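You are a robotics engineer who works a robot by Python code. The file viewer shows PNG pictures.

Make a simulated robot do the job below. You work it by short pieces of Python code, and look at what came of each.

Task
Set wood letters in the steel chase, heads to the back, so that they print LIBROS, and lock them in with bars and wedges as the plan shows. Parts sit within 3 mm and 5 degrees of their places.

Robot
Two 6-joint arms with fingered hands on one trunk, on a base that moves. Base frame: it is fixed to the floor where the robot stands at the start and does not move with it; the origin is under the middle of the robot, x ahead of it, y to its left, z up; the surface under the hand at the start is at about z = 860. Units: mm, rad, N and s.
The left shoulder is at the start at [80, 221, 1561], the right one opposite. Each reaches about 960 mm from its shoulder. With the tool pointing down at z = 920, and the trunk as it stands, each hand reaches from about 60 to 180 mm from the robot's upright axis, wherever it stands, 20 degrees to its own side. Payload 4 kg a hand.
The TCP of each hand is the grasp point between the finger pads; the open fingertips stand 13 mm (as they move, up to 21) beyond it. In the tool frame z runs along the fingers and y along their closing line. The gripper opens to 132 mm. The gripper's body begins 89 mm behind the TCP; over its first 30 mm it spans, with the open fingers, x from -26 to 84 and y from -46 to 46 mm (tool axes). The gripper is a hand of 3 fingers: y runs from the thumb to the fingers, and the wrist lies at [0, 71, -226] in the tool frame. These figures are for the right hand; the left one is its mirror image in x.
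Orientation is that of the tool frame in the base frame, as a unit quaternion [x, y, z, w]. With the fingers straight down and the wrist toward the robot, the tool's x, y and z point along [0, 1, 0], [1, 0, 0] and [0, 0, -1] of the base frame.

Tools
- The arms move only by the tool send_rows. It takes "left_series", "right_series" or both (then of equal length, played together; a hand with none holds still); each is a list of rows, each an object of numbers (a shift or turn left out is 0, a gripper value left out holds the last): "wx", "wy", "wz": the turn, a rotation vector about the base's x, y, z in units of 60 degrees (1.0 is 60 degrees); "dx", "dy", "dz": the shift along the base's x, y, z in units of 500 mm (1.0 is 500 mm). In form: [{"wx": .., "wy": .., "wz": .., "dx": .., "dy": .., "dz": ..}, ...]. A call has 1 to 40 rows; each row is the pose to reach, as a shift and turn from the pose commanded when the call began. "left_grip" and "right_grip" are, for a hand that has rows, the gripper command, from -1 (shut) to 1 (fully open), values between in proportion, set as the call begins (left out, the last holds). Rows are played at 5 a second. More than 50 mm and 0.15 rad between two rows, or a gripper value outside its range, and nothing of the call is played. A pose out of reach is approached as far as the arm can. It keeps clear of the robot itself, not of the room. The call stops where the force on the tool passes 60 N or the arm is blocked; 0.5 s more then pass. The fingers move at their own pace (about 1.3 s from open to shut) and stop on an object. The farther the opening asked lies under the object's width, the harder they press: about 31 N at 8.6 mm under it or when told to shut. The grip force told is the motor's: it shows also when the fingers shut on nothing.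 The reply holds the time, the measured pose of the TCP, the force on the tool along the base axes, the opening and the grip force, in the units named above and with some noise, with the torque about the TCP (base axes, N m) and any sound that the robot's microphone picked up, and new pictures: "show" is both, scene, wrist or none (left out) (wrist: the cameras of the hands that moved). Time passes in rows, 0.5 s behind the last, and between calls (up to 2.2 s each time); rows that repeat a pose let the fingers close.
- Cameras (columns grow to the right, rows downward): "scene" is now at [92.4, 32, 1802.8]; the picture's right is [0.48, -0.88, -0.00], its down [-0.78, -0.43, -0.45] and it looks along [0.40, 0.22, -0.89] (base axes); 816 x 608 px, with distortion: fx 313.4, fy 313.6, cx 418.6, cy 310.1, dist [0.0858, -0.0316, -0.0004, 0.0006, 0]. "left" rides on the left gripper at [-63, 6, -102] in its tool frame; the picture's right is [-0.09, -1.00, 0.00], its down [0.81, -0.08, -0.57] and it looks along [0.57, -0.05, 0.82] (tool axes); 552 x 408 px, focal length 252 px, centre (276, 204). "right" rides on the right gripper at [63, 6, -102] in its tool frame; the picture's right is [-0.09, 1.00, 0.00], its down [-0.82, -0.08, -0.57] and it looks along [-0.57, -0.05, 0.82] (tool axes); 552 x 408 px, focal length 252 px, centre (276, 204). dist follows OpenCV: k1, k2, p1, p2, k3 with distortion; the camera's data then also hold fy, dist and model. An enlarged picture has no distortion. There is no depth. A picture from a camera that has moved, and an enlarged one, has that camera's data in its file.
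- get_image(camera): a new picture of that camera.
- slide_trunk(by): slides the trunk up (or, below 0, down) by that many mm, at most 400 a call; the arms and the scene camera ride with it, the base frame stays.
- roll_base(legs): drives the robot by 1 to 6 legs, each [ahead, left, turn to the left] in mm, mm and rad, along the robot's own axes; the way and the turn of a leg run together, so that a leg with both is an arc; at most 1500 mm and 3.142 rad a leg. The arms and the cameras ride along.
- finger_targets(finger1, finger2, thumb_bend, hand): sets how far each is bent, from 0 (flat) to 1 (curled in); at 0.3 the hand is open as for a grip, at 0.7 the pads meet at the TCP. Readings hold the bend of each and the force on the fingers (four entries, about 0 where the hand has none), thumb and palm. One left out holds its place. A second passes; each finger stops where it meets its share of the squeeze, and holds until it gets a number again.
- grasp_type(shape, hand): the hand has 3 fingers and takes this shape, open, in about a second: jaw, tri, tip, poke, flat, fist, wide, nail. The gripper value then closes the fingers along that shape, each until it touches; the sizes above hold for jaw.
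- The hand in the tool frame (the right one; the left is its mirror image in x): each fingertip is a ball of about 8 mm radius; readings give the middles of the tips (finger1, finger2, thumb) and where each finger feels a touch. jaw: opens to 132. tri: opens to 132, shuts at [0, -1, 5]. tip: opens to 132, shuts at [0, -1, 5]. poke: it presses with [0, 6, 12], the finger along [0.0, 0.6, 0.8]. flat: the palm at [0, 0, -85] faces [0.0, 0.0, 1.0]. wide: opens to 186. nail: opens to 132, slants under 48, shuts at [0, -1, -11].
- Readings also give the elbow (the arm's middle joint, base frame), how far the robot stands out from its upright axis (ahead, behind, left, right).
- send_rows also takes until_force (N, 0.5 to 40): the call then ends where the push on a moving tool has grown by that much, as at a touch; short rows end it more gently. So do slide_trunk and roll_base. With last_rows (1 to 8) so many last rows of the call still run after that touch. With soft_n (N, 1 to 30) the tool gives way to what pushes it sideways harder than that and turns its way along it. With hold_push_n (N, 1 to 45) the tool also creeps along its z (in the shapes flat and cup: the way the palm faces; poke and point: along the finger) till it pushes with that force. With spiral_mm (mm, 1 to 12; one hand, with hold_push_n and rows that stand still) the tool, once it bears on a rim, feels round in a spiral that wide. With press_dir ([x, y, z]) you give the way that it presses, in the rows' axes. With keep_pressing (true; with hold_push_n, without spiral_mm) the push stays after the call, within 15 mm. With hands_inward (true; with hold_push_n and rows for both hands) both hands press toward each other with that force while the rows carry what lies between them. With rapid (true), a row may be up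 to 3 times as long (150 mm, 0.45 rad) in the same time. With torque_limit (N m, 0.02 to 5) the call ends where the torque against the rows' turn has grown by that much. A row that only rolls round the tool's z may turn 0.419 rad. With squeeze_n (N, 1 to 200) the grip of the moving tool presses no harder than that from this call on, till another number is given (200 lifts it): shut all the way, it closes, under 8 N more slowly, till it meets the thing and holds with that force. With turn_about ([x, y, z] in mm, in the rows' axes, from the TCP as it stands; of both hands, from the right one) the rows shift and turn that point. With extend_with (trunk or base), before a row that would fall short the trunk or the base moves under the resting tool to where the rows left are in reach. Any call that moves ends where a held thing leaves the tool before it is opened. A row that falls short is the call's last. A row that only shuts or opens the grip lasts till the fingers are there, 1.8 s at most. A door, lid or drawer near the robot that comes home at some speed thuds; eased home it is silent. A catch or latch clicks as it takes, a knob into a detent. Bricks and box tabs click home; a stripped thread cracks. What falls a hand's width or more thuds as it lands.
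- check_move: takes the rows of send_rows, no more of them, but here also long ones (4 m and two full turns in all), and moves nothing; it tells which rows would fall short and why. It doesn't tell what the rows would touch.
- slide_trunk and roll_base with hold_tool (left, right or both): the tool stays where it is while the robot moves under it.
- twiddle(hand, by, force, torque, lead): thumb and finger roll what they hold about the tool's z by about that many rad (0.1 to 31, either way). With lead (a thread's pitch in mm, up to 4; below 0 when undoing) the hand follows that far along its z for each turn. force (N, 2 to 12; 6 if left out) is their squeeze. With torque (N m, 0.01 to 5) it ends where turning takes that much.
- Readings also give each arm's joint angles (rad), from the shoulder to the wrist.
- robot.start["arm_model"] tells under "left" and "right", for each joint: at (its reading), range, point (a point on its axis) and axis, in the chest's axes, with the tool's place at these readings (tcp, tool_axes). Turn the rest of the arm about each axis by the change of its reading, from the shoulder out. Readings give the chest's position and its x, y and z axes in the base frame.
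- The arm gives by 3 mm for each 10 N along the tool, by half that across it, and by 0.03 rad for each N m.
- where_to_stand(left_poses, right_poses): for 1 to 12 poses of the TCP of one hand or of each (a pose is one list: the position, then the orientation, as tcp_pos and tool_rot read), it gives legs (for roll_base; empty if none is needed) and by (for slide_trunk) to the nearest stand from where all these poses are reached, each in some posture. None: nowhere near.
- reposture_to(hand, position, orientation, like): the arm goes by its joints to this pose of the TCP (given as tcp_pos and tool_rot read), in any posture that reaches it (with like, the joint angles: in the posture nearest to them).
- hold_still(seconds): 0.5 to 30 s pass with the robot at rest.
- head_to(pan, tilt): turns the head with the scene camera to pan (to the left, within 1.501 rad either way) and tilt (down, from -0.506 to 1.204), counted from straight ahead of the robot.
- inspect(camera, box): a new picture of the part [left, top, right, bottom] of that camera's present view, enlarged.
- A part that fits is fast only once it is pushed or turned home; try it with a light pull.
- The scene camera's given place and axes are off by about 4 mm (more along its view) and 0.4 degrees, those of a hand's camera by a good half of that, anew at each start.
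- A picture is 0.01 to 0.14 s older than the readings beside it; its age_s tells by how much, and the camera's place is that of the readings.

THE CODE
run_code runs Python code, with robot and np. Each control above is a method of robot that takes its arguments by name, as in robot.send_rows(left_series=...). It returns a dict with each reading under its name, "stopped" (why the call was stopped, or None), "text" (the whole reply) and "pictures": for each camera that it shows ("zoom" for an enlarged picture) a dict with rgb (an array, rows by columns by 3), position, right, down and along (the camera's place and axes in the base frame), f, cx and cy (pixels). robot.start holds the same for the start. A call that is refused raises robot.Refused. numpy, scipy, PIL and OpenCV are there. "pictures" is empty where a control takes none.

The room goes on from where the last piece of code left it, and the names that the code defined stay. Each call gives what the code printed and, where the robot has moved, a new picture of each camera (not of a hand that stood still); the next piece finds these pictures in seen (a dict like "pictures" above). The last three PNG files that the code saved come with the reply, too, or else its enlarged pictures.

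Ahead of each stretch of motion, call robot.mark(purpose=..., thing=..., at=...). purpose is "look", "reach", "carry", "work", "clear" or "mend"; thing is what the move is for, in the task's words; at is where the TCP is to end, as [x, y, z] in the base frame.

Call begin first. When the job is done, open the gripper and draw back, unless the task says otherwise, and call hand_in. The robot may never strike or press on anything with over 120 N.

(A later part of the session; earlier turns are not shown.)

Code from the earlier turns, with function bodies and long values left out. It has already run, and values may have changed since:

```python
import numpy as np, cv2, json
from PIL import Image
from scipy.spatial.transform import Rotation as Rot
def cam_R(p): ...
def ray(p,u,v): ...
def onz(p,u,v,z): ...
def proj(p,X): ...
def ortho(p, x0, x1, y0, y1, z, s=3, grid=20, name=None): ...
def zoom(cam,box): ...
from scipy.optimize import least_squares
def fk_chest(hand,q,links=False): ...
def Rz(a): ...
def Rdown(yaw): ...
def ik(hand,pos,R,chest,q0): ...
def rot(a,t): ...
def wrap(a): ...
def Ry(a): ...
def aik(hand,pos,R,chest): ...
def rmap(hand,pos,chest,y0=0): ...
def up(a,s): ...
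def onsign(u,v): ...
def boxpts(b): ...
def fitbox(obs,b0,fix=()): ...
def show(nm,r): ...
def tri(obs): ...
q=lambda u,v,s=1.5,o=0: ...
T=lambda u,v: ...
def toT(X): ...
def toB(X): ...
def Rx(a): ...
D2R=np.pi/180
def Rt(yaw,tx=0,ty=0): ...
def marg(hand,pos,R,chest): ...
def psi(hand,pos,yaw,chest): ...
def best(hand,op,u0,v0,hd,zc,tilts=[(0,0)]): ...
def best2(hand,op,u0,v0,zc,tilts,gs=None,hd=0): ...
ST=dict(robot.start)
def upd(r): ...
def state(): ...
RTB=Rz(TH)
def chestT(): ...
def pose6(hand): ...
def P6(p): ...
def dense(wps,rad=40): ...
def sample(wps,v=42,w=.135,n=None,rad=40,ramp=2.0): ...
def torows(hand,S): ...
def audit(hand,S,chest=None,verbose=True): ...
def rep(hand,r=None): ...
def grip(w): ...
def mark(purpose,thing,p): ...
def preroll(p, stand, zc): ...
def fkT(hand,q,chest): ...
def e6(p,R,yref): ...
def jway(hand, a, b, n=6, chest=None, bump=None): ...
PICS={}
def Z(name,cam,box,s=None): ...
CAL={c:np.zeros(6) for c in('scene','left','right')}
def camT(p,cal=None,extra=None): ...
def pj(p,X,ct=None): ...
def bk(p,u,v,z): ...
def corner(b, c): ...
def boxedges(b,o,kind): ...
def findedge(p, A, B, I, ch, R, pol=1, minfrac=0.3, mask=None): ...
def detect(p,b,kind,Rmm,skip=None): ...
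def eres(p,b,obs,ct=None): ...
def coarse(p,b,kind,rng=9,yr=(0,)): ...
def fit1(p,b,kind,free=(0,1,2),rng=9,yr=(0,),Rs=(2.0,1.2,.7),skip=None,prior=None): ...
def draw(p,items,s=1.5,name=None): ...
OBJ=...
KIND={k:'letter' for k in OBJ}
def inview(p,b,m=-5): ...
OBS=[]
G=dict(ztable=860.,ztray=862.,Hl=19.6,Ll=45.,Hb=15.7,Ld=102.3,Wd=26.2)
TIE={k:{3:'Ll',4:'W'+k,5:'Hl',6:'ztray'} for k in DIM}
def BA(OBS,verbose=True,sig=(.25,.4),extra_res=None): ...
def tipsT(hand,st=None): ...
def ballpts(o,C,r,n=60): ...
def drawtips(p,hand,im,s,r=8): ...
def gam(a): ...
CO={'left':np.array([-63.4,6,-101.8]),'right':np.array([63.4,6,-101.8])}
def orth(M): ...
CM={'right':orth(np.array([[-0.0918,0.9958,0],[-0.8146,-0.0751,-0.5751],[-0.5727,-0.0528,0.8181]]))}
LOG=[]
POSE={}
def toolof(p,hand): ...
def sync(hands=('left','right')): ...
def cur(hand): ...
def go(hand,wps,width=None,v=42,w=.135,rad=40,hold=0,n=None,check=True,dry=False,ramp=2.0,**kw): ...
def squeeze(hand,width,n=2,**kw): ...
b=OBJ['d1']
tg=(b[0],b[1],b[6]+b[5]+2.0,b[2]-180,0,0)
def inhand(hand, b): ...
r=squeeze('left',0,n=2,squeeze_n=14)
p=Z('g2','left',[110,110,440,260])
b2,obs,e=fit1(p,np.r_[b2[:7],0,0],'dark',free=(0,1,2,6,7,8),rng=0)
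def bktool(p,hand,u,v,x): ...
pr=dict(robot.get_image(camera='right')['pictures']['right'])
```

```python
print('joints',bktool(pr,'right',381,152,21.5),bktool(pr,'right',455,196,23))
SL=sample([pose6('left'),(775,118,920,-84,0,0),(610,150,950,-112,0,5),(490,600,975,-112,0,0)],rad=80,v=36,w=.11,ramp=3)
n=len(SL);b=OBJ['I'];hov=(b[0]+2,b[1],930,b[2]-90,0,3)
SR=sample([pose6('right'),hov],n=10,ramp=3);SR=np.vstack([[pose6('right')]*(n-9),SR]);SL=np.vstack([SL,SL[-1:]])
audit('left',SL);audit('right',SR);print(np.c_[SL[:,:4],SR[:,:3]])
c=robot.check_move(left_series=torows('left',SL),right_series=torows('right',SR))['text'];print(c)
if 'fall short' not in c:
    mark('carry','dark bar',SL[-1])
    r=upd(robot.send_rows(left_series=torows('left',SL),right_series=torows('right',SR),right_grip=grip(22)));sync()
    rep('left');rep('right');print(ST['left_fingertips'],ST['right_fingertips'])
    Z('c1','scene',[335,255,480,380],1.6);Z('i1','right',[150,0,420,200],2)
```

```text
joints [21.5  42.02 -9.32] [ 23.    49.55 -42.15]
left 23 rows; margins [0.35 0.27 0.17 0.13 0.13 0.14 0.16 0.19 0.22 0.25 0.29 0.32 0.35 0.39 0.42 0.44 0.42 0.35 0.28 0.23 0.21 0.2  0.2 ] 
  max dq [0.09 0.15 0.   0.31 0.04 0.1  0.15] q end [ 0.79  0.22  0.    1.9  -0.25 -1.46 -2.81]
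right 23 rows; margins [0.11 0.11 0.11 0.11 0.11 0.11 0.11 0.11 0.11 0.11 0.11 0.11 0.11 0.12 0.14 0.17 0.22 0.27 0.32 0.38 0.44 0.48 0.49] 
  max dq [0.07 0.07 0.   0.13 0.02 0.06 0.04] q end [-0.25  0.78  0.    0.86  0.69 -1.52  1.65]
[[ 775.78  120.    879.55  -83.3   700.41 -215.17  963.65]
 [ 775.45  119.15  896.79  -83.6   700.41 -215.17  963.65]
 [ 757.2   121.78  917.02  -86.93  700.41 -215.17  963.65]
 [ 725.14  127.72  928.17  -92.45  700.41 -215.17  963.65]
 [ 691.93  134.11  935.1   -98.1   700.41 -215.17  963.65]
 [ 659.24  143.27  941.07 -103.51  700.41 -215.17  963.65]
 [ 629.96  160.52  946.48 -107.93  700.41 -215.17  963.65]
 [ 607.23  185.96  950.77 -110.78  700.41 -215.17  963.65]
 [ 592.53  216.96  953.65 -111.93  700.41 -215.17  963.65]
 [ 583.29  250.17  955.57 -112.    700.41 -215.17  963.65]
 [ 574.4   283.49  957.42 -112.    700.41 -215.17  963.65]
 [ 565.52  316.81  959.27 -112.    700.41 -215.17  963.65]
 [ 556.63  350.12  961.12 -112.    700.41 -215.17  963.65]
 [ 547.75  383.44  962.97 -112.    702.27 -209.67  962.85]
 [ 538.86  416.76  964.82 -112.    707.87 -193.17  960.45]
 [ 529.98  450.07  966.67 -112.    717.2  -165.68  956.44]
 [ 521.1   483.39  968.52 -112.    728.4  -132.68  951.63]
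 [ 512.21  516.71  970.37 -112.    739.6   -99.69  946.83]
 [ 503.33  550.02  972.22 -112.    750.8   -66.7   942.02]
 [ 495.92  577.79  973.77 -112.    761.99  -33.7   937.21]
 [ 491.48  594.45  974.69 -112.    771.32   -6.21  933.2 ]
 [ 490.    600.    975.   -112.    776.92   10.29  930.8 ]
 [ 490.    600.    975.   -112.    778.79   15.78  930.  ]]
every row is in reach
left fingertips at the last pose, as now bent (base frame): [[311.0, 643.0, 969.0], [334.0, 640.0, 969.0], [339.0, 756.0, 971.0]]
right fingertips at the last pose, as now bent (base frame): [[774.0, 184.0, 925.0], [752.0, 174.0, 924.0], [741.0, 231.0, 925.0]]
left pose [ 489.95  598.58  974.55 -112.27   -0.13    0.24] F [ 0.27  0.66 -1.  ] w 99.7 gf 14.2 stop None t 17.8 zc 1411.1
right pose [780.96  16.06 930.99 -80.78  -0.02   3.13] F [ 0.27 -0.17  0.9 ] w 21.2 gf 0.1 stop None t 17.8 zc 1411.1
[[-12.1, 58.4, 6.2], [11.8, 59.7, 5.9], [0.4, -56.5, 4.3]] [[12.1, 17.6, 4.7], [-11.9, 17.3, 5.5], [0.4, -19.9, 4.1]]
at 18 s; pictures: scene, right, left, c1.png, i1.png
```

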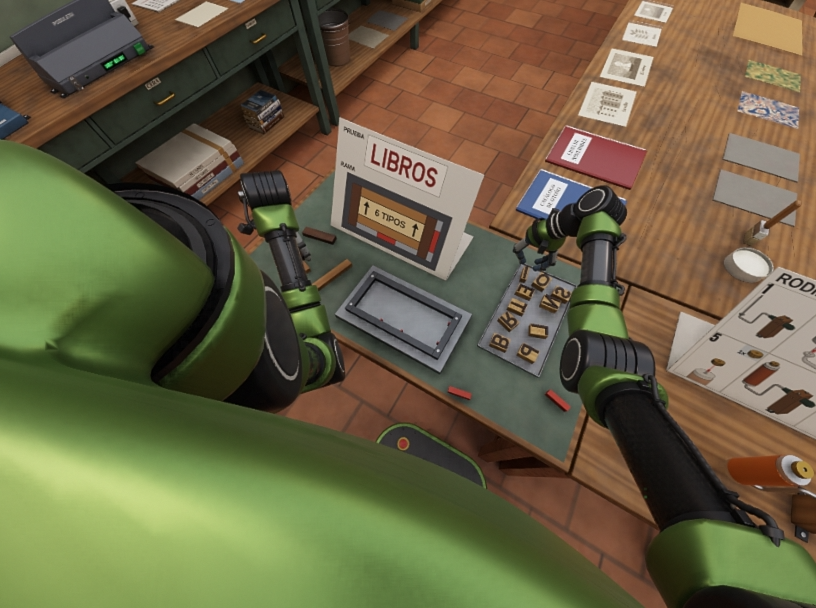

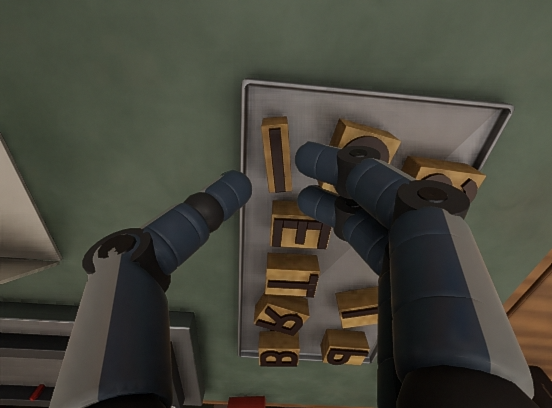

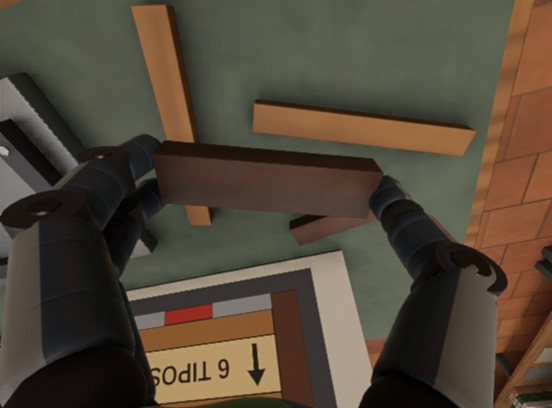

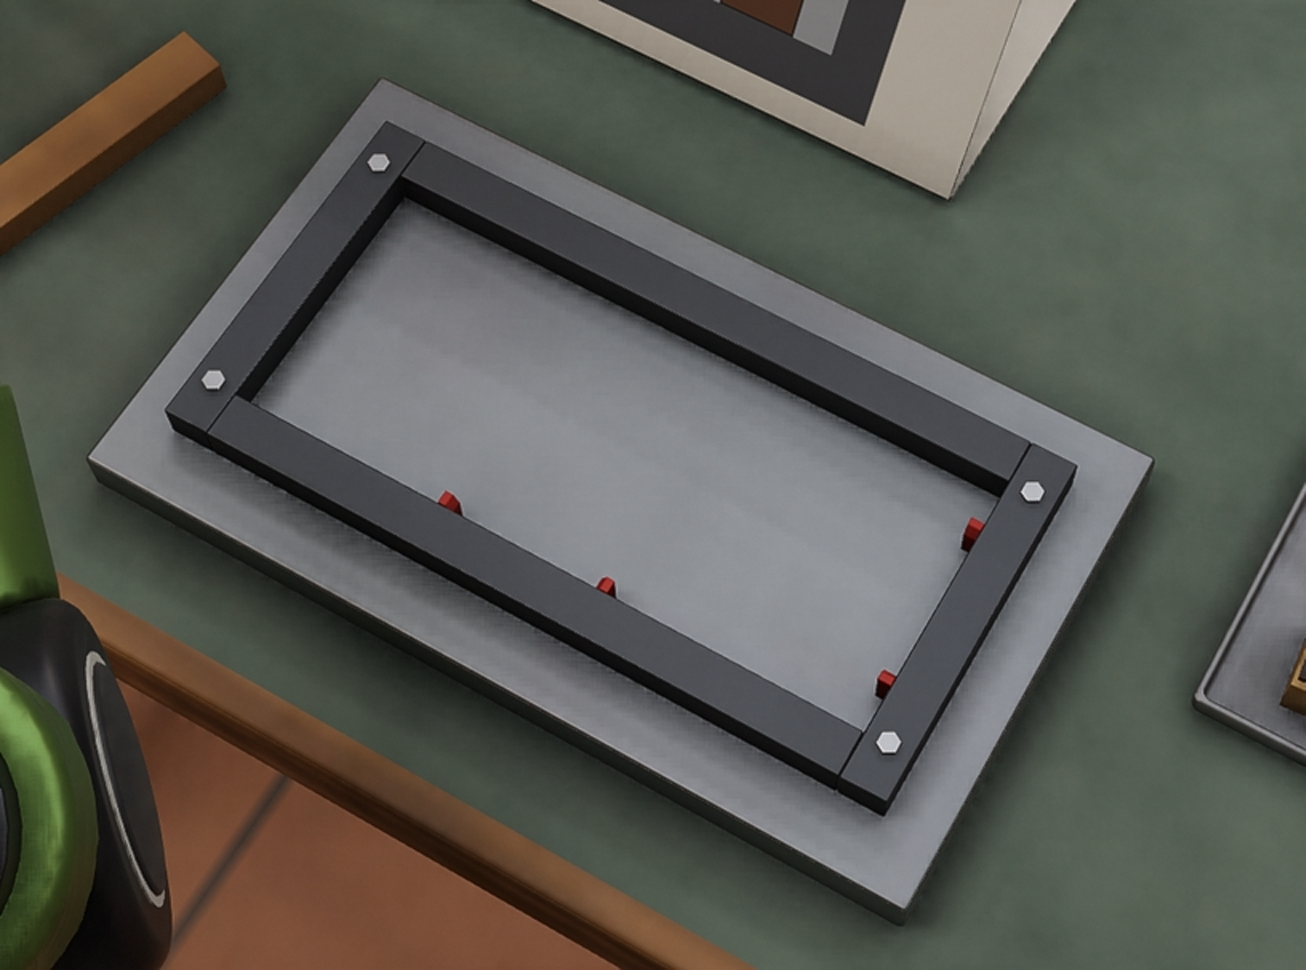

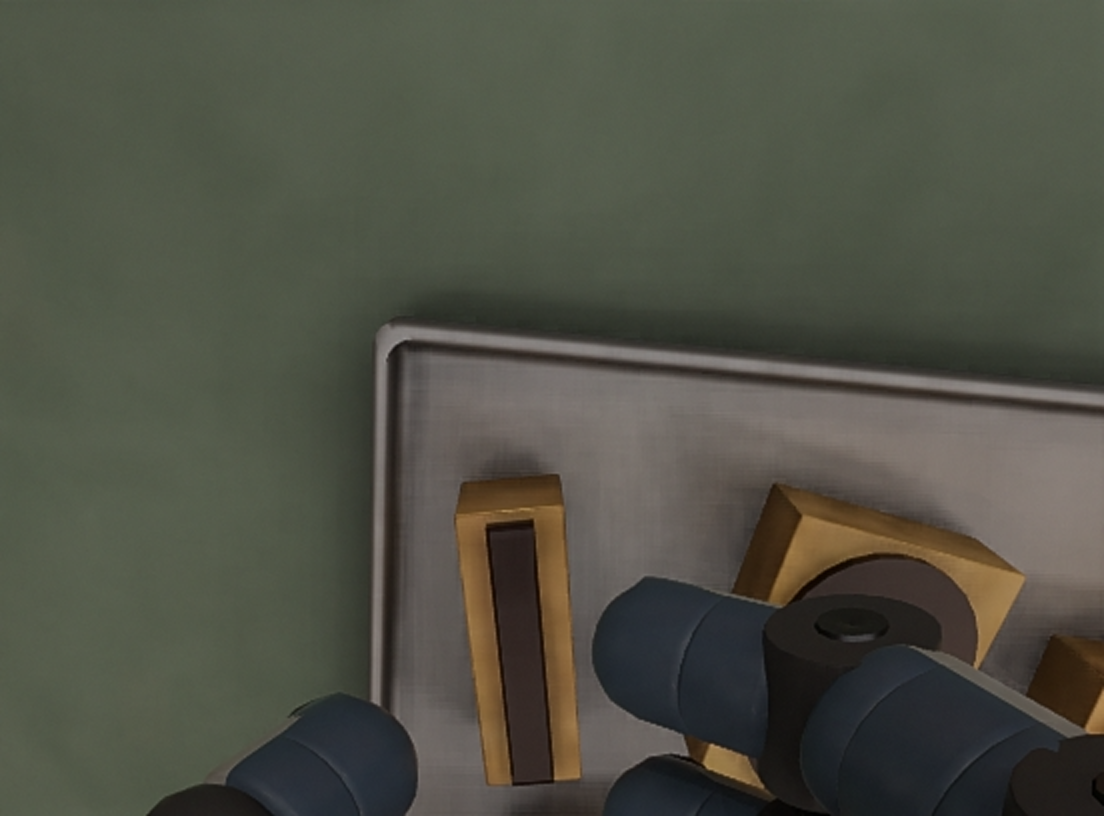

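```python
p=PICS['c1'];T=lambda u,v:np.array(q(u,v,1.6))
cs={'st':[((1,1,1),(383,79)),((1,-1,1),(1155,460)),((-1,-1,1),(905,908)),((-1,1,1),(89,459)),((-1,-1,0),(900,925)),((-1,1,0),(97,481))],
'out':[((1,1,1),(386,122)),((1,-1,1),(1077,467)),((-1,-1,1),(888,801)),((-1,1,1),(166,410)),((-1,-1,0),(884,815)),((-1,1,0),(173,428))],
'in':[((1,1,1),(402,176)),((1,-1,1),(1008,481)),((-1,-1,1),(862,733)),((-1,1,1),(236,395)),((1,1,0),(406,196))]}
def chase(x):
    u,v,a,Du,Dv,w,h,m,hs,z=x
    return {'in':np.array([u,v,a,Du,Dv,h,z+hs]),'out':np.array([u,v,a,Du+2*w,Dv+2*w,h,z+hs]),'st':np.array([u,v,a,Du+2*w+2*m,Dv+2*w+2*m,hs,z])}
def f(x):
    B=chase(np.r_[x,856.3]);return np.concatenate([pj(p,corner(B[k],c))[0]-T(*uv) for k in cs for c,uv in cs[k]])
s=least_squares(f,[488,265,0,105,250,18,14,25,20]);CHX=np.r_[s.x,856.3];print(CHX,np.sqrt(np.mean(s.fun**2)))
B=chase(CHX)
for uv in [(444,491),(453,495),(604,577),(613,580),(974,519),(968,530),(884,671),(878,681)]: print(bk(p,*T(*uv),CHX[9]+CHX[8]+CHX[6]-2)-np.r_[CHX[:2],0])
OBJ['l1']=np.array([524,683,67,182,23,15.8,856.3]);OBJ['l2']=np.array([482,527,-15,182,23,15.8,856.3]);OBJ['d2']=np.array([609,640,98,103.9,26.6,15.8,856.3])
KIND.update(l1='light',l2='light',d2='dark')
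p=PICS['u4']
c=[bk(p,*uv,872) for uv in [(139,133),(183,111),(381,378),(335,405)]];print(np.mean(c,0),np.degrees(np.arctan2(*(c[0]-c[3])[[1,0]])),np.linalg.norm(c[0]-c[3]))
OBJ['l1'][:3]=np.r_[np.mean(c,0)[:2],np.degrees(np.arctan2(*(c[0]-c[3])[[1,0]]))]
c=[bk(p,*uv,872) for uv in [(645,311),(679,343),(331,541)]];d=(c[0]-c[2])/np.linalg.norm(c[0]-c[2]);OBJ['l2'][:3]=np.r_[((c[0]+c[1])/2-d*91)[:2],np.degrees(np.arctan2(d[1],d[0]))];print(OBJ['l2'])
Z('b1','left',[235,75,495,175]);Z('b2','left',[100,0,300,240]);Z('b3','left',[0,55,170,290])
for n,k in [('u4','l1'),('u4','d2'),('b1','l1'),('b2','l2'),('s4','l1'),('s4','d2')]:
    b2,obs,e=fit1(PICS[n],OBJ[k],KIND[k],free=(0,1,2,3,4,5),rng=10,yr=(-4,-2,0,2,4));print(n,k,b2,len(obs),e)
    if e<.8 and k!='l2': OBS.append((n,k,obs));OBJ[k][:3]=b2[:3]
b2,obs,e=fit1(PICS['i1'],OBJ['I'],'letter',free=(0,1,2,6),rng=4);print('I',b2,len(obs),e)
Image.fromarray(draw(PICS['c1'],[(B[k],None) for k in B],1.6)).save('a.png')
```

```text
[490.61 260.54  -1.14 106.04 250.69  17.41  15.39  22.26  21.76 856.3 ] 1.5884997125792835
[-46.03  43.21 891.45]
[-45.84  39.67 891.45]
[-47.4  -21.54 891.45]
[-46.89 -24.77 891.45]
[  32.59 -122.16  891.45]
[  27.86 -122.19  891.45]
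[ -31.98 -120.52  891.45]
[ -36.1  -120.39  891.45]
[517.23 669.   872.  ] 66.26912910031234 181.86972517864882
[481.38 519.76 -16.62 182.    23.    15.8  856.3 ]
u4 l1 [517.   670.21  66.2  182.53  23.    15.26 856.3 ] 5 0.10095429030326195
u4 d2 [608.17 636.08  99.35 103.6   26.63  15.49 856.3 ] 8 0.15936008642617694
b1 l1 [519.52 669.15  66.13 182.94  22.22  15.93 856.3 ] 6 0.2822676536037571
b2 l2 [483.68 520.01 -16.76 182.12  22.22  15.56 856.3 ] 7 0.2872084028435192
s4 l1 [516.5  669.57  66.2  182.5   22.99  15.31 856.3 ] 5 0.10379391997415022
s4 d2 [607.7  635.46  99.36 103.57  26.62  15.6  856.3 ] 8 0.18218817104333
I [777.38  13.83   9.16  45.01  15.77  19.5  861.33] 7 0.3258127888785144
at 18 s; pictures: a.png
```

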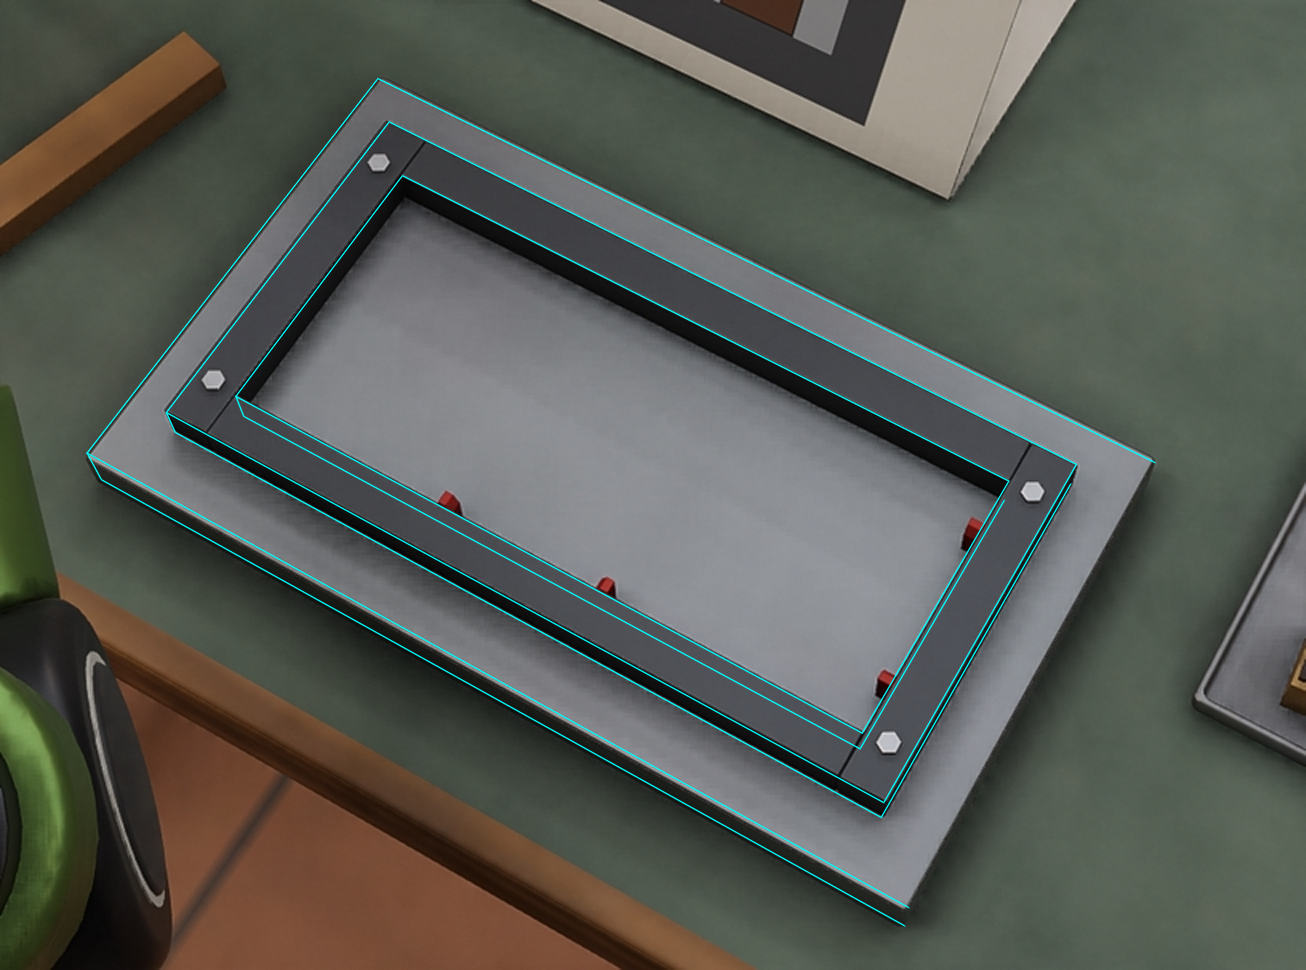

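```python
SIDES={(1,0):((1,-1),(1,1)),(0,1):((1,1),(-1,1)),(-1,0):((-1,1),(-1,-1)),(0,-1):((-1,-1),(1,-1))}
_boxedges=boxedges
def boxedges(b,o,kind):
    if kind not in('in','out','st'): return _boxedges(b,o,kind)
    E=[]
    for n,(a,c) in SIDES.items():
        m=corner(b,(n[0],n[1],1))[0];N=m-corner(b,(0,0,1))[0];vis=(o-m)@N/np.linalg.norm(N)/np.linalg.norm(o-m)
        out=lambda t:(n[0]*1.3,n[1]*1.3,t);inn=lambda t:(n[0]*.7,n[1]*.7,t)
        if kind=='st': E.append(((*a,1),(*c,1),'lum',inn(1)))
        elif kind=='out':
            if vis>.12: E+=[((*a,1),(*c,1),'lum',inn(1)),((*a,0),(*c,0),'lum',out(0))]
            elif vis<-.01: E.append(((*a,1),(*c,1),'lum',out(1)))
        else:
            if vis<-.12: E+=[((*a,1),(*c,1),'lum',out(1)),((*a,0),(*c,0),'lum',inn(0))]
            elif vis>.01: E.append(((*a,1),(*c,1),'lum',inn(1)))
    return E
B=chase(CHX);OBJ['in']=B['in'];OBJ['out']=B['out'];OBJ['st']=B['st'].copy();OBJ['st'][5]=0.;OBJ['st'][6]=B['in'][6]
KIND.update({k:k for k in('in','out','st')})
G.update(hw=15.4,zst=878.,Du=106.,Dv=250.7,Ou=141.,Ov=285.5,Su=186.,Sv=328.,Llong=182.5,Wlong=22.5)
TIE['in']={3:'Du',4:'Dv',5:'hw',6:'zst'};TIE['out']={3:'Ou',4:'Ov',5:'hw',6:'zst'};TIE['st']={3:'Su',4:'Sv',6:'zst'}
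TIE['l1']=TIE['l2']={3:'Llong',4:'Wlong',5:'Hb',6:'ztable'};TIE['d2']=TIE['d1']
Z('i2','right',[0,295,215,408]);Z('i3','right',[235,100,400,290]);Z('i4','right',[235,240,390,375])
p=PICS['c1'];it=[]
for k,fr in [('in',(0,1,2,3,4,5)),('out',(0,1,2,3,4,5)),('st',(0,1,2,3,4))]:
    b2,obs,e=fit1(p,OBJ[k],k,free=fr,rng=0);print(k,b2,len(obs),e);OBS.append(('c1',k,obs));OBJ[k]=b2;it.append((b2,obs))
for n,k in [('i1','I'),('i3','I'),('i4','R'),('i4','B'),('i4','T')]:
    b2,obs,e=fit1(PICS[n],OBJ[k],KIND[k],free=(0,1,2,6),rng=4);print(n,k,b2,len(obs),e)
    if e<.7 and len(obs)>=5: OBS.append((n,k,obs))
b2,obs,e=fit1(PICS['b2'],OBJ['l2'],'light',free=(0,1,2,3,4,5),rng=4);OBS.append(('b2','l2',obs))
BA(OBS)
```

```text
in [490.87 261.02  -1.07 105.09 251.78  15.49 878.06] 6 0.17577113309058445
out [490.75 261.71  -1.09 140.19 285.51  15.94 878.06] 4 0.12934967595835467
st [490.33 260.47  -1.08 187.61 327.77   0.   878.06] 4 0.09643034708238932
i1 I [777.38  13.83   9.16  45.01  15.77  19.5  861.33] 7 0.3258127888785144
i3 I [777.4   13.85   9.1   45.01  15.77  19.5  861.46] 7 0.3223126348977016
i4 R [ 618.8    -4.95 -111.93   45.01   34.04   19.5   861.33] 7 1.1175570892571811
i4 B [544.16  -4.41 -86.66  45.01  34.02  19.5  863.41] 7 1.7349093658998251
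i4 T [666.22  -6.35  90.12  45.01  31.92  19.5  863.01] 5 0.39214158087007095
rms 0.6165174984872271
scene [ 0.65  0.58 -0.68 -0.23 -2.2  -2.82] +- [1.37 1.6  1.   1.54 1.23 0.6 ]
left [ 2.75 -0.33 -1.44  5.38 -1.26 -3.52] +- [0.37 0.49 0.81 1.18 1.11 1.01]
right [ 0.12 -0.28  3.8  -0.71 -2.06 -3.69] +- [0.43 0.76 0.71 1.46 1.06 0.98]
left [ 267.  703. 1076.] [-0.02 -0.11 -0.02 -0.04  0.08  0.09]
left [ 611.   75. 1208.] [ 0.49  0.99  0.77  0.57 -0.14 -0.66]
left [ 655.  251. 1210.] [-0.09 -0.19 -0.06 -0.17 -0.05  0.26]
left [ 655.  252. 1058.] [-0.1   0.42 -0.21  0.07  0.07  0.13]
left [667. 276. 976.] [-0.15 -0.19 -0.03 -0.06  0.05  0.02]
left [ 684.  159. 1122.] [ 0.03 -0.4  -0.13 -0.24 -0.02 -0.01]
right [ 572.  107. 1088.] [ 0.04 -0.43 -0.21 -0.22 -0.02  0.01]
right [ 650. -224. 1229.] [ 0.15  0.03  0.07  0.05 -0.19 -0.  ]
right [ 765.  -31. 1079.] [-0.04 -0.25 -0.25 -0.15  0.08 -0.05]
right [ 766.  -30. 1229.] [ 0.27  2.06  0.03  0.47 -0.12  0.06]
right [ 809.  222. 1036.] [-0.61  0.03  0.48 -0.11  0.23 -0.05]
scene [  92.   32. 1803.] [ 0.05  0.01 -0.01  0.03 -0.16  0.01]
scene [ 160.   78. 1803.] [ 0.03 -0.07 -0.05 -0.12  0.07 -0.05]
scene [ 161.   83. 1654.] [-0. -0.  0.  0. -0.  0.]
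scene [ 162.   80. 1654.] [-0.08  0.06  0.06  0.09  0.08  0.03]
{'Du': (12.21, 42.22), 'Dv': (29.27, 101.25), 'Hb': (15.52, 0.15), 'Hl': (19.43, 0.09), 'Ld': (103.58, 0.13), 'Ll': (44.86, 0.06), 'Llong': (182.29, 0.31), 'Ou': (16.3, 56.39), 'Ov': (186.55, 2588.63), 'Su': (21.81, 75.42), 'Sv': (38.1, 131.77), 'WB': (33.95, 0.18), 'WE': (29.87, 0.13), 'WI': (15.74, 0.07), 'WL': (29.67, 0.13), 'WN': (35.95, 0.11), 'WO': (35.82, 0.09), 'WP': (34.19, 0.21), 'WR': (33.97, 0.18), 'WS': (31.85, 0.12), 'WT': (31.9, 0.16), 'Wd': (26.56, 0.08), 'Wlong': (22.13, 0.16), 'hw': (1.82, 6.24), 'zst': (1564.18, 311.46), 'ztable': (859.14, 0.93), 'ztray': (863.38, 0.92)}
B [542.67  -2.73 -86.75] +- [0.34 0.31 0.24]
E [720.04  -6.25  89.81] +- [0.34 0.25 0.17]
I [775.99  14.93   8.94] +- [0.35 0.24 0.12]
L [622.71 -79.59 107.64] +- [0.34 0.27 0.16]
N [718.38 -80.44  90.85] +- [0.37 0.25 0.15]
O [774.89 -37.09 -10.9 ] +- [0.37 0.24 0.12]
P [550.47 -76.72  86.57] +- [0.34 0.28 0.2 ]
R [ 611.25    0.08 -111.6 ] +- [0.33 0.27 0.22]
S [760.63 -98.04  85.65] +- [0.39 0.25 0.16]
T [664.    -5.2   89.71] +- [0.33 0.26 0.21]
d1 [774.48 118.49  96.51] +- [0.34 0.26 0.08]
d2 [608.89 634.44  99.23] +- [0.44 0.42 0.12]
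in [212.45  65.86  -1.18] +- [127.13  88.58   0.26]
l1 [518.24 668.39  66.09] +- [0.41 0.42 0.07]
l2 [482.68 519.61 -16.87] +- [0.41 0.4  0.15]
out [210.85 -10.7   -1.2 ] +- [ 141.99 1362.95    0.22]
st [212.39  65.8   -1.18] +- [126.92  88.37   0.22]
at 18 s; pictures: 087_zoom.png, 088_zoom.png, 089_zoom.png
```

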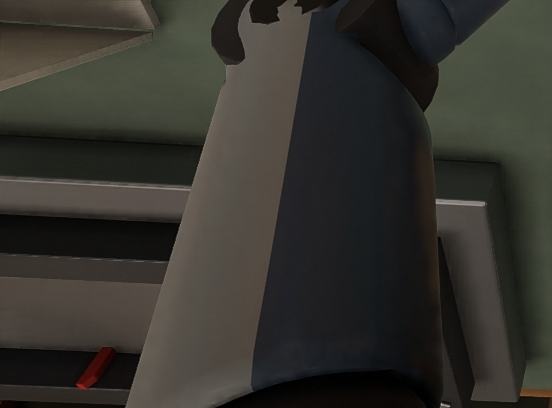

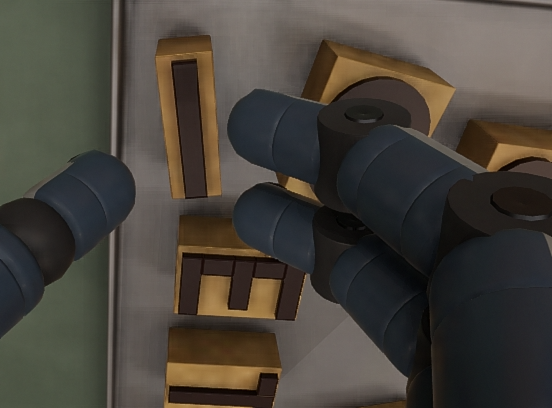

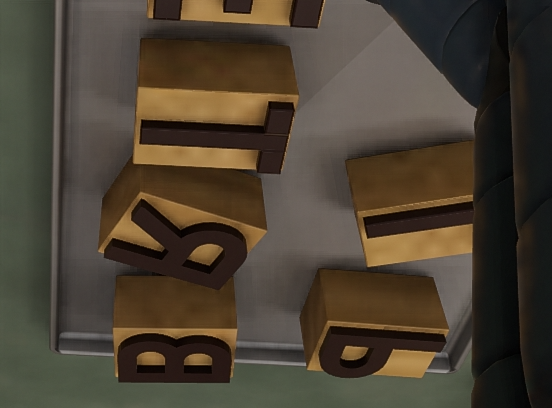

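```python
for l in LOG: print(l[0],l[1],l[2],l[3])
B=chase(CHX);OBJ['in']=B['in'];OBJ['out']=B['out'];OBJ['st']=B['st'].copy();OBJ['st'][5]=0.;OBJ['st'][6]=B['in'][6]
G.update(hw=15.4,zst=878.,Du=106.,Dv=250.7,Ou=141.,Ov=285.5,Su=186.,Sv=328.)
PRI={'zst':(879,1.0),'Ov':(285.5,2)}
OBS=[o for o in OBS if o[0]!='i4']
BA(OBS,sig=(.6,1.2))
```

```text
left 9.0 [ -65.      6.03 -101.51] [-0.88 -0.23  0.14]
right 9.0 [  63.84    5.78 -101.67] [-3.64  1.39  1.21]
left 10.6 [ -63.33    5.55 -101.9 ] [-1.16 -2.62  1.09]
right 10.6 [  64.1     6.16 -101.18] [-3.55  4.29  0.96]
left 11.9 [ -63.22    5.44 -102.06] [ 0.6  -0.86  1.13]
right 11.9 [  64.08    6.16 -101.08] [-3.64  4.26  0.92]
left 17.8 [ -63.65    5.72 -100.73] [ 0.36 -1.98 -0.18]
right 17.8 [  64.68    6.52 -102.67] [ 0.85  2.71 -1.67]
rms 0.4794052027332201
scene [ 0.14 -0.32 -0.54  0.46 -2.77 -2.63] +- [1.71 1.88 1.55 1.83 1.6  1.19]
left [ 2.85  0.06 -1.31  4.32 -0.65 -2.66] +- [0.59 0.83 1.28 1.64 1.51 1.38]
right [ 0.41 -0.23  3.15  0.28 -1.33 -3.38] +- [0.68 1.1  1.17 2.05 1.67 1.53]
left [ 267.  703. 1076.] [-0.05 -0.09 -0.05  0.11  0.57  0.28]
left [ 611.   75. 1208.] [ 0.57  0.95  0.82  1.01 -0.43 -1.44]
left [ 655.  251. 1210.] [ 0.03 -0.29  0.13 -0.17 -0.31  0.63]
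left [ 655.  252. 1058.] [-0.06  0.36 -0.29  0.    0.08  0.11]
left [667. 276. 976.] [-0.29 -0.35 -0.21 -0.17  0.14  0.05]
left [ 684.  159. 1122.] [-0.01 -0.39 -0.32 -0.36 -0.11 -0.05]
right [ 572.  107. 1088.] [ 0.09 -0.57 -0.1  -0.47  0.07 -0.01]
right [ 650. -224. 1229.] [ 0.33 -0.14 -0.05 -0.3  -0.51 -0.19]
right [ 765.  -31. 1079.] [-0.1  -0.41 -0.08 -0.28 -0.01 -0.12]
right [ 766.  -30. 1229.] [ 0.36  1.51 -0.04  1.37 -0.16  0.01]
right [ 809.  222. 1036.] [-0.74  0.09  0.4  -0.13  0.5   0.03]
scene [  92.   32. 1803.] [-0.    0.01 -0.03 -0.05 -0.12 -0.01]
scene [ 160.   78. 1803.] [ 0.14 -0.17  0.01 -0.03  0.19 -0.09]
scene [ 161.   83. 1654.] [ 0.    0.    0.    0.05 -0.13  0.07]
scene [ 162.   80. 1654.] [-0.13  0.15  0.01  0.04 -0.02 -0.04]
{'Du': (105.08, 0.42), 'Dv': (251.89, 0.73), 'Hb': (15.52, 0.15), 'Hl': (19.41, 0.1), 'Ld': (103.46, 0.17), 'Ll': (44.87, 0.07), 'Llong': (182.01, 0.39), 'Ou': (140.29, 0.52), 'Ov': (285.5, 2.0), 'Su': (187.68, 0.62), 'Sv': (327.85, 0.93), 'WB': (33.95, 0.18), 'WE': (29.85, 0.13), 'WI': (15.74, 0.08), 'WL': (29.74, 0.14), 'WN': (35.96, 0.12), 'WO': (35.83, 0.1), 'WP': (34.19, 0.21), 'WR': (33.96, 0.19), 'WS': (31.88, 0.13), 'WT': (31.84, 0.2), 'Wd': (26.54, 0.09), 'Wlong': (22.14, 0.17), 'hw': (15.66, 0.5), 'zst': (879.0, 1.0), 'ztable': (859.4, 1.46), 'ztray': (863.66, 1.45)}
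B [542.85  -2.63 -86.74] +- [0.57 0.53 0.25]
E [720.13  -6.2   89.79] +- [0.57 0.46 0.18]
I [776.04  14.94   8.94] +- [0.58 0.45 0.13]
L [622.9  -79.49 107.63] +- [0.58 0.5  0.17]
N [718.47 -80.39  90.84] +- [0.59 0.46 0.16]
O [774.99 -37.09 -10.89] +- [0.6  0.45 0.13]
P [550.66 -76.59  86.58] +- [0.58 0.52 0.21]
R [ 611.4     0.16 -111.59] +- [0.56 0.49 0.23]
S [760.73 -98.03  85.64] +- [0.62 0.47 0.17]
T [664.15  -5.06  89.62] +- [0.56 0.48 0.27]
d1 [774.48 118.37  96.54] +- [0.57 0.48 0.1 ]
d2 [608.86 634.07  99.24] +- [0.77 0.77 0.13]
in [492.32 260.6   -1.17] +- [1.69 1.63 0.13]
l1 [518.24 668.01  66.12] +- [0.78 0.82 0.09]
l2 [482.71 519.39 -16.83] +- [0.75 0.74 0.17]
out [492.34 261.52  -1.18] +- [1.7  2.12 0.12]
st [491.82 260.08  -1.17] +- [1.69 1.64 0.12]
at 18 s; pictures: none, as the robot has not moved
```

```python
def boxfor(p_cam,bs,m=14,hand=None):
    # zoom box round the given boxes in the present view of a camera
    full=dict(robot.get_image(camera=p_cam)['pictures'][p_cam]);full['cam']=p_cam
    X=np.vstack([corner(b,[(x,y,z) for x in(1,-1) for y in(1,-1) for z in(0,1)]) for b in bs])
    uv=proj(full,X@RTB.T);h,w=full['rgb'].shape[:2]
    lo=np.clip(uv.min(0)-m,0,[w-20,h-20]);hi=np.clip(uv.max(0)+m,lo+20,[w,h]);return [lo[0],lo[1],hi[0],hi[1]]
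NZ=[0]
def look(cam,k,b=None,free=(0,1,2,6),rng=3,m=22,save=None,skip=None,Rs=(2.0,1.2,.7),yr=(0,)):
    b=np.array(OBJ[k] if b is None else b,float);NZ[0]+=1;p=Z('k%d'%NZ[0],cam,boxfor(cam,[b],m if cam!='scene' else 8))
    b2,obs,e=fit1(p,b,KIND[k],free=free,rng=rng,skip=skip,Rs=Rs,yr=yr);print('look',cam,k,b2,len(obs),'e %.2f'%e)
    if save:
        im=draw(p,[(b2,obs)],1.6)
        if cam!='scene': im=drawtips(p,cam,im,1.6)
        Image.fromarray(gam(im)).save(save)
    return b2,obs,e,p
b,obs,e,p=look('right','I')
ax=Rz(b[2]*D2R)@np.array([1,0,0.]);lf=Rz(b[2]*D2R)@np.array([0,1,0.])
c=corner(b,(0,0,1))[0]+4.5*ax-0.5*lf+[0,0,1.2];tg=(*c,b[2]-90,0,0);print(tg)
mark('reach','letter I',tg)
go('right',[(c[0],c[1],c[2]+20,b[2]-90,0,0),tg],v=18,rad=15,hold=1)
b,obs,e,p=look('right','I',b,rng=0,m=60,save='a.png');print(inhand('right',b),ST['right_finger forces'])
```

```text
look right I [776.41  14.07   8.97  44.87  15.74  19.41 864.38] 7 e 0.38
(np.float64(780.9366047735388), np.float64(14.272522001819862), np.float64(884.9900797187188), np.float64(-81.03472306319209), 0, 0)
right pose [778.72  14.96 885.47 -81.5   -0.45   0.08] F [-1.67 -0.1   4.5 ] w 21.6 gf 0.0 stop None t 19.4 zc 1412.5
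look right I [776.54  15.01   8.83  44.87  15.74  19.41 864.13] 7 e 0.35
(array([-2.15, -0.39,  1.92]), array([ 1.  , -0.01,  0.  ]), array([ 0.  ,  0.01, -1.  ])) [0.0, 4.4, 0.0, 0.0, 0.0, 0.1]
at 19 s; pictures: scene, right, a.png
```

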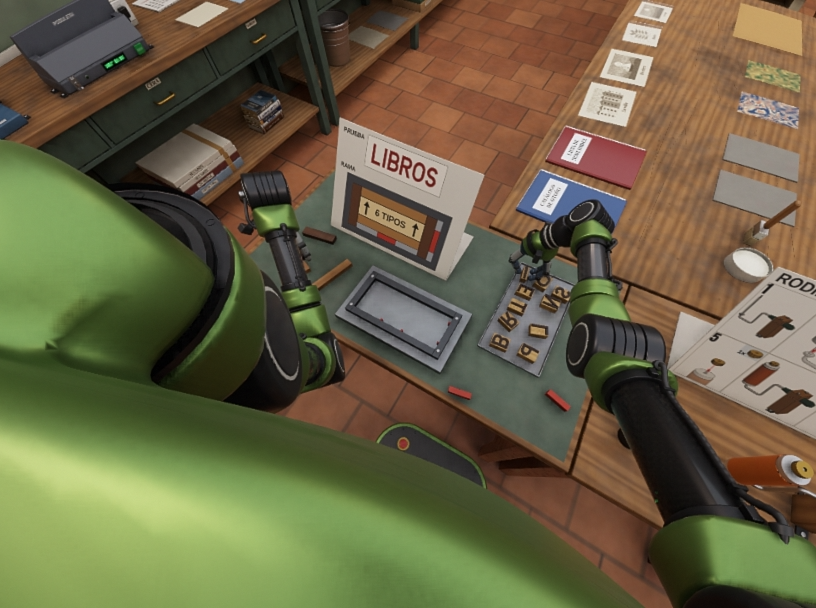

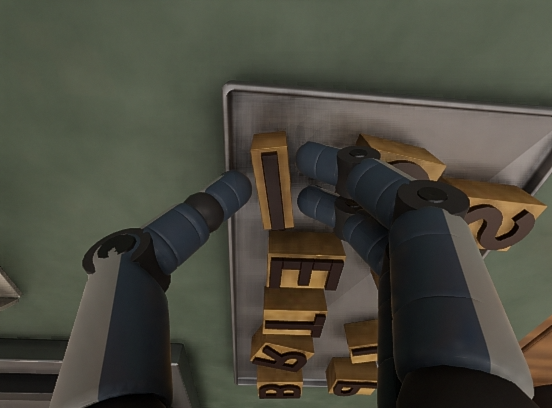

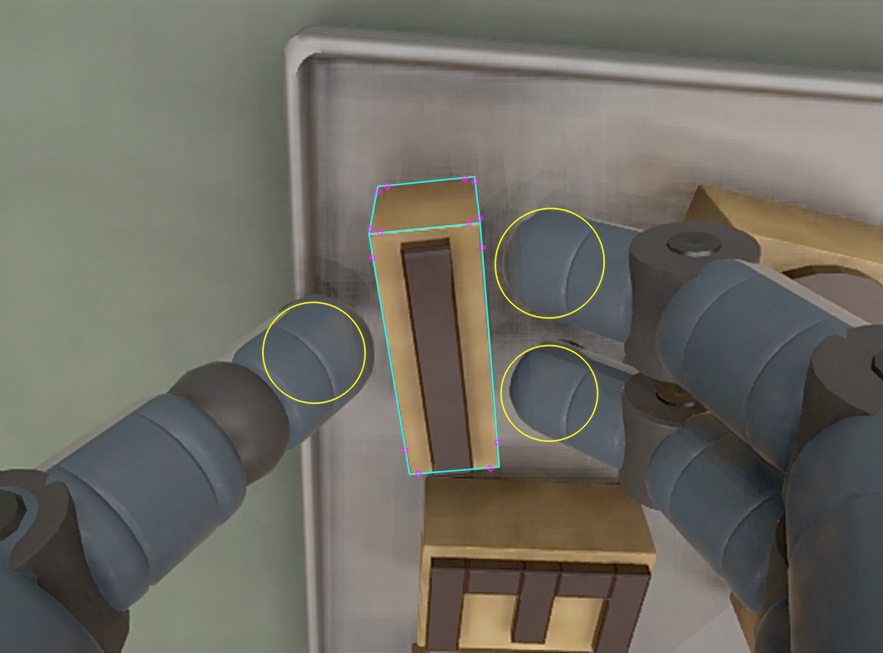

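```python
print(ST.get('right_touch'),ST['right_fingertips'])
r=squeeze('right',0,n=2,squeeze_n=9);print(ST.get('right_touch'))
b,obs,e,p=look('right','I',np.r_[b[:7],0,0],free=(0,1,2,6,7,8),rng=0,m=60,save='a.png');print(inhand('right',b))
```

```text
[None, [-12.2, 36.5, -2.0], None] [[12.1, 17.6, 4.7], [-11.9, 17.3, 5.5], [0.4, -19.9, 4.1]]
right pose [778.93  14.24 884.15 -81.43  -0.32   0.11] F [ 1.07 -0.27  0.6 ] w 14.0 gf 8.8 stop None t 20.6 zc 1411.7
  tips [[12.5, 14.4, 5.2], [-11.9, 14.1, 4.0], [0.8, -14.2, 3.5]] forces [4.3, 4.5, 0.1, 0.0, 8.2, 0.0]
[[11.9, 7.7, 5.3], [-11.5, 7.8, 4.7], [-0.8, -7.7, 4.5]]
look right I [776.13  13.99   9.    44.87  15.74  19.41 864.82   1.03   0.85] 7 e 0.19
(array([-2.52,  0.18, -0.08]), array([ 1.  , -0.01,  0.02]), array([ 0.02,  0.02, -1.  ]))
at 21 s; pictures: scene, right, a.png
```

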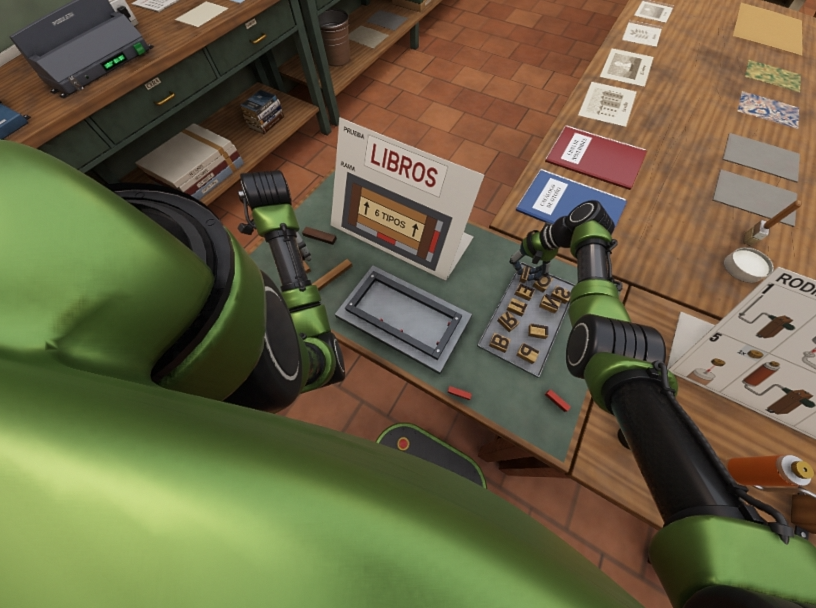

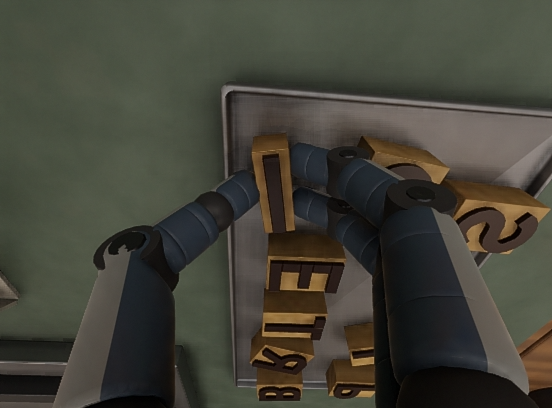

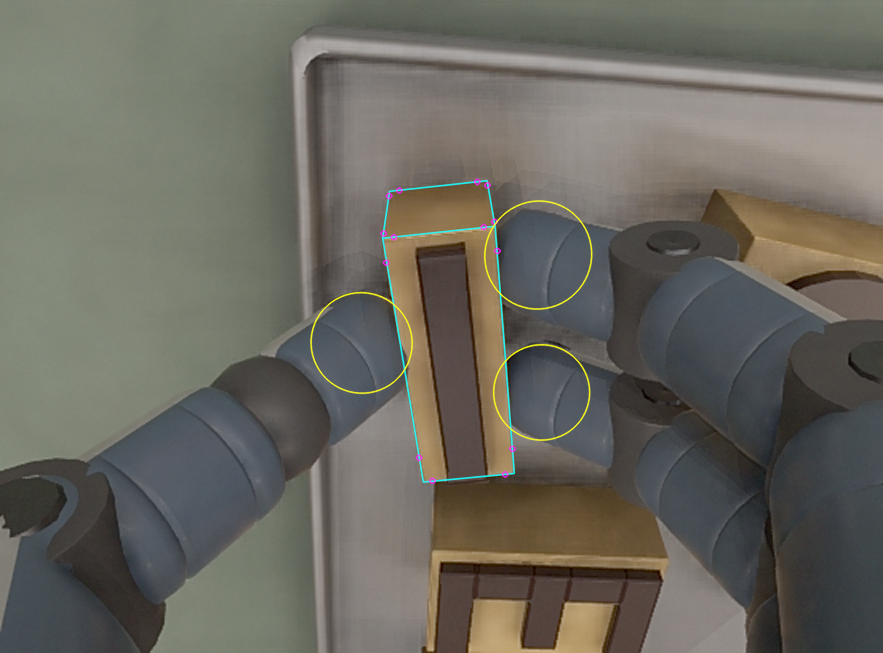

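```python
def T_of(b):
    R=Rz(b[2]*D2R)
    if len(b)>7: R=R@Ry(b[8]*D2R)@Rx(b[7]*D2R)
    return np.array([b[0],b[1],b[6]]),R
def b_of(p,R,b):
    e=Rot.from_matrix(R).as_euler('ZYX',degrees=True);return np.array([p[0],p[1],e[0],b[3],b[4],b[5],p[2],e[2],e[1]])
HELD={}
def sethold(hand,k,b):
    P,R=cur(hand);p,Rb=T_of(b);HELD[hand]=(k,R.T@(p-P),R.T@Rb,np.array(b))
def heldbox(hand):
    k,t,Rr,b=HELD[hand];P,R=cur(hand);return b_of(P+R@t,R@Rr,b)
def toolfor(hand,pos,yaw,yref,roll=0,pitch=0):
    # tool pose that puts the held box's bottom centre at pos, with this heading
    k,t,Rr,b=HELD[hand];R=Rz(yaw*D2R)@Ry(pitch*D2R)@Rx(roll*D2R)@Rr.T
    return e6(np.array(pos)-R@t,R,yref)
def inch(a,c,z=0,ch=None):
    ch=OBJ['in'] if ch is None else ch
    return np.array([ch[0],ch[1],ch[6]])+Rz(ch[2]*D2R)@np.array([a,c,z])
def toch(b,ch=None):
    ch=OBJ['in'] if ch is None else ch
    d=Rz(-ch[2]*D2R)@(np.array([b[0],b[1],b[6]])-[ch[0],ch[1],ch[6]]);return np.r_[d,(b[2]-ch[2]+90)%180-90]
SLOT=dict(S=80.95,O=46.3,R=10.6,B=-24.2,I=-49.9,L=-73.4);A0=3.85
sethold('right','I',b)
tg=toolfor('right',inch(A0,SLOT['I'],24),OBJ['in'][2],-90);print(tg)
p0=pose6('right')
mark('carry','letter I',toolfor('right',inch(A0,SLOT['I'],0),OBJ['in'][2],-90))
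go('right',[p0+[0,1,48,0,0,0],tg+[8,-6,18,0,0,0],tg],rad=28,v=38,ramp=3,hold=1)
Z('c2','right',[0,0,552,408],2.2);
```

```text
[497.68 210.74 922.37 -91.61  -1.34   0.97]
right pose [497.65 211.1  921.87 -91.25  -1.11   0.76] F [-0.44 -0.1   0.  ] w 12.7 gf 9.1 stop None t 23.9 zc 1411.5
at 24 s; pictures: scene, right, c2.png
```

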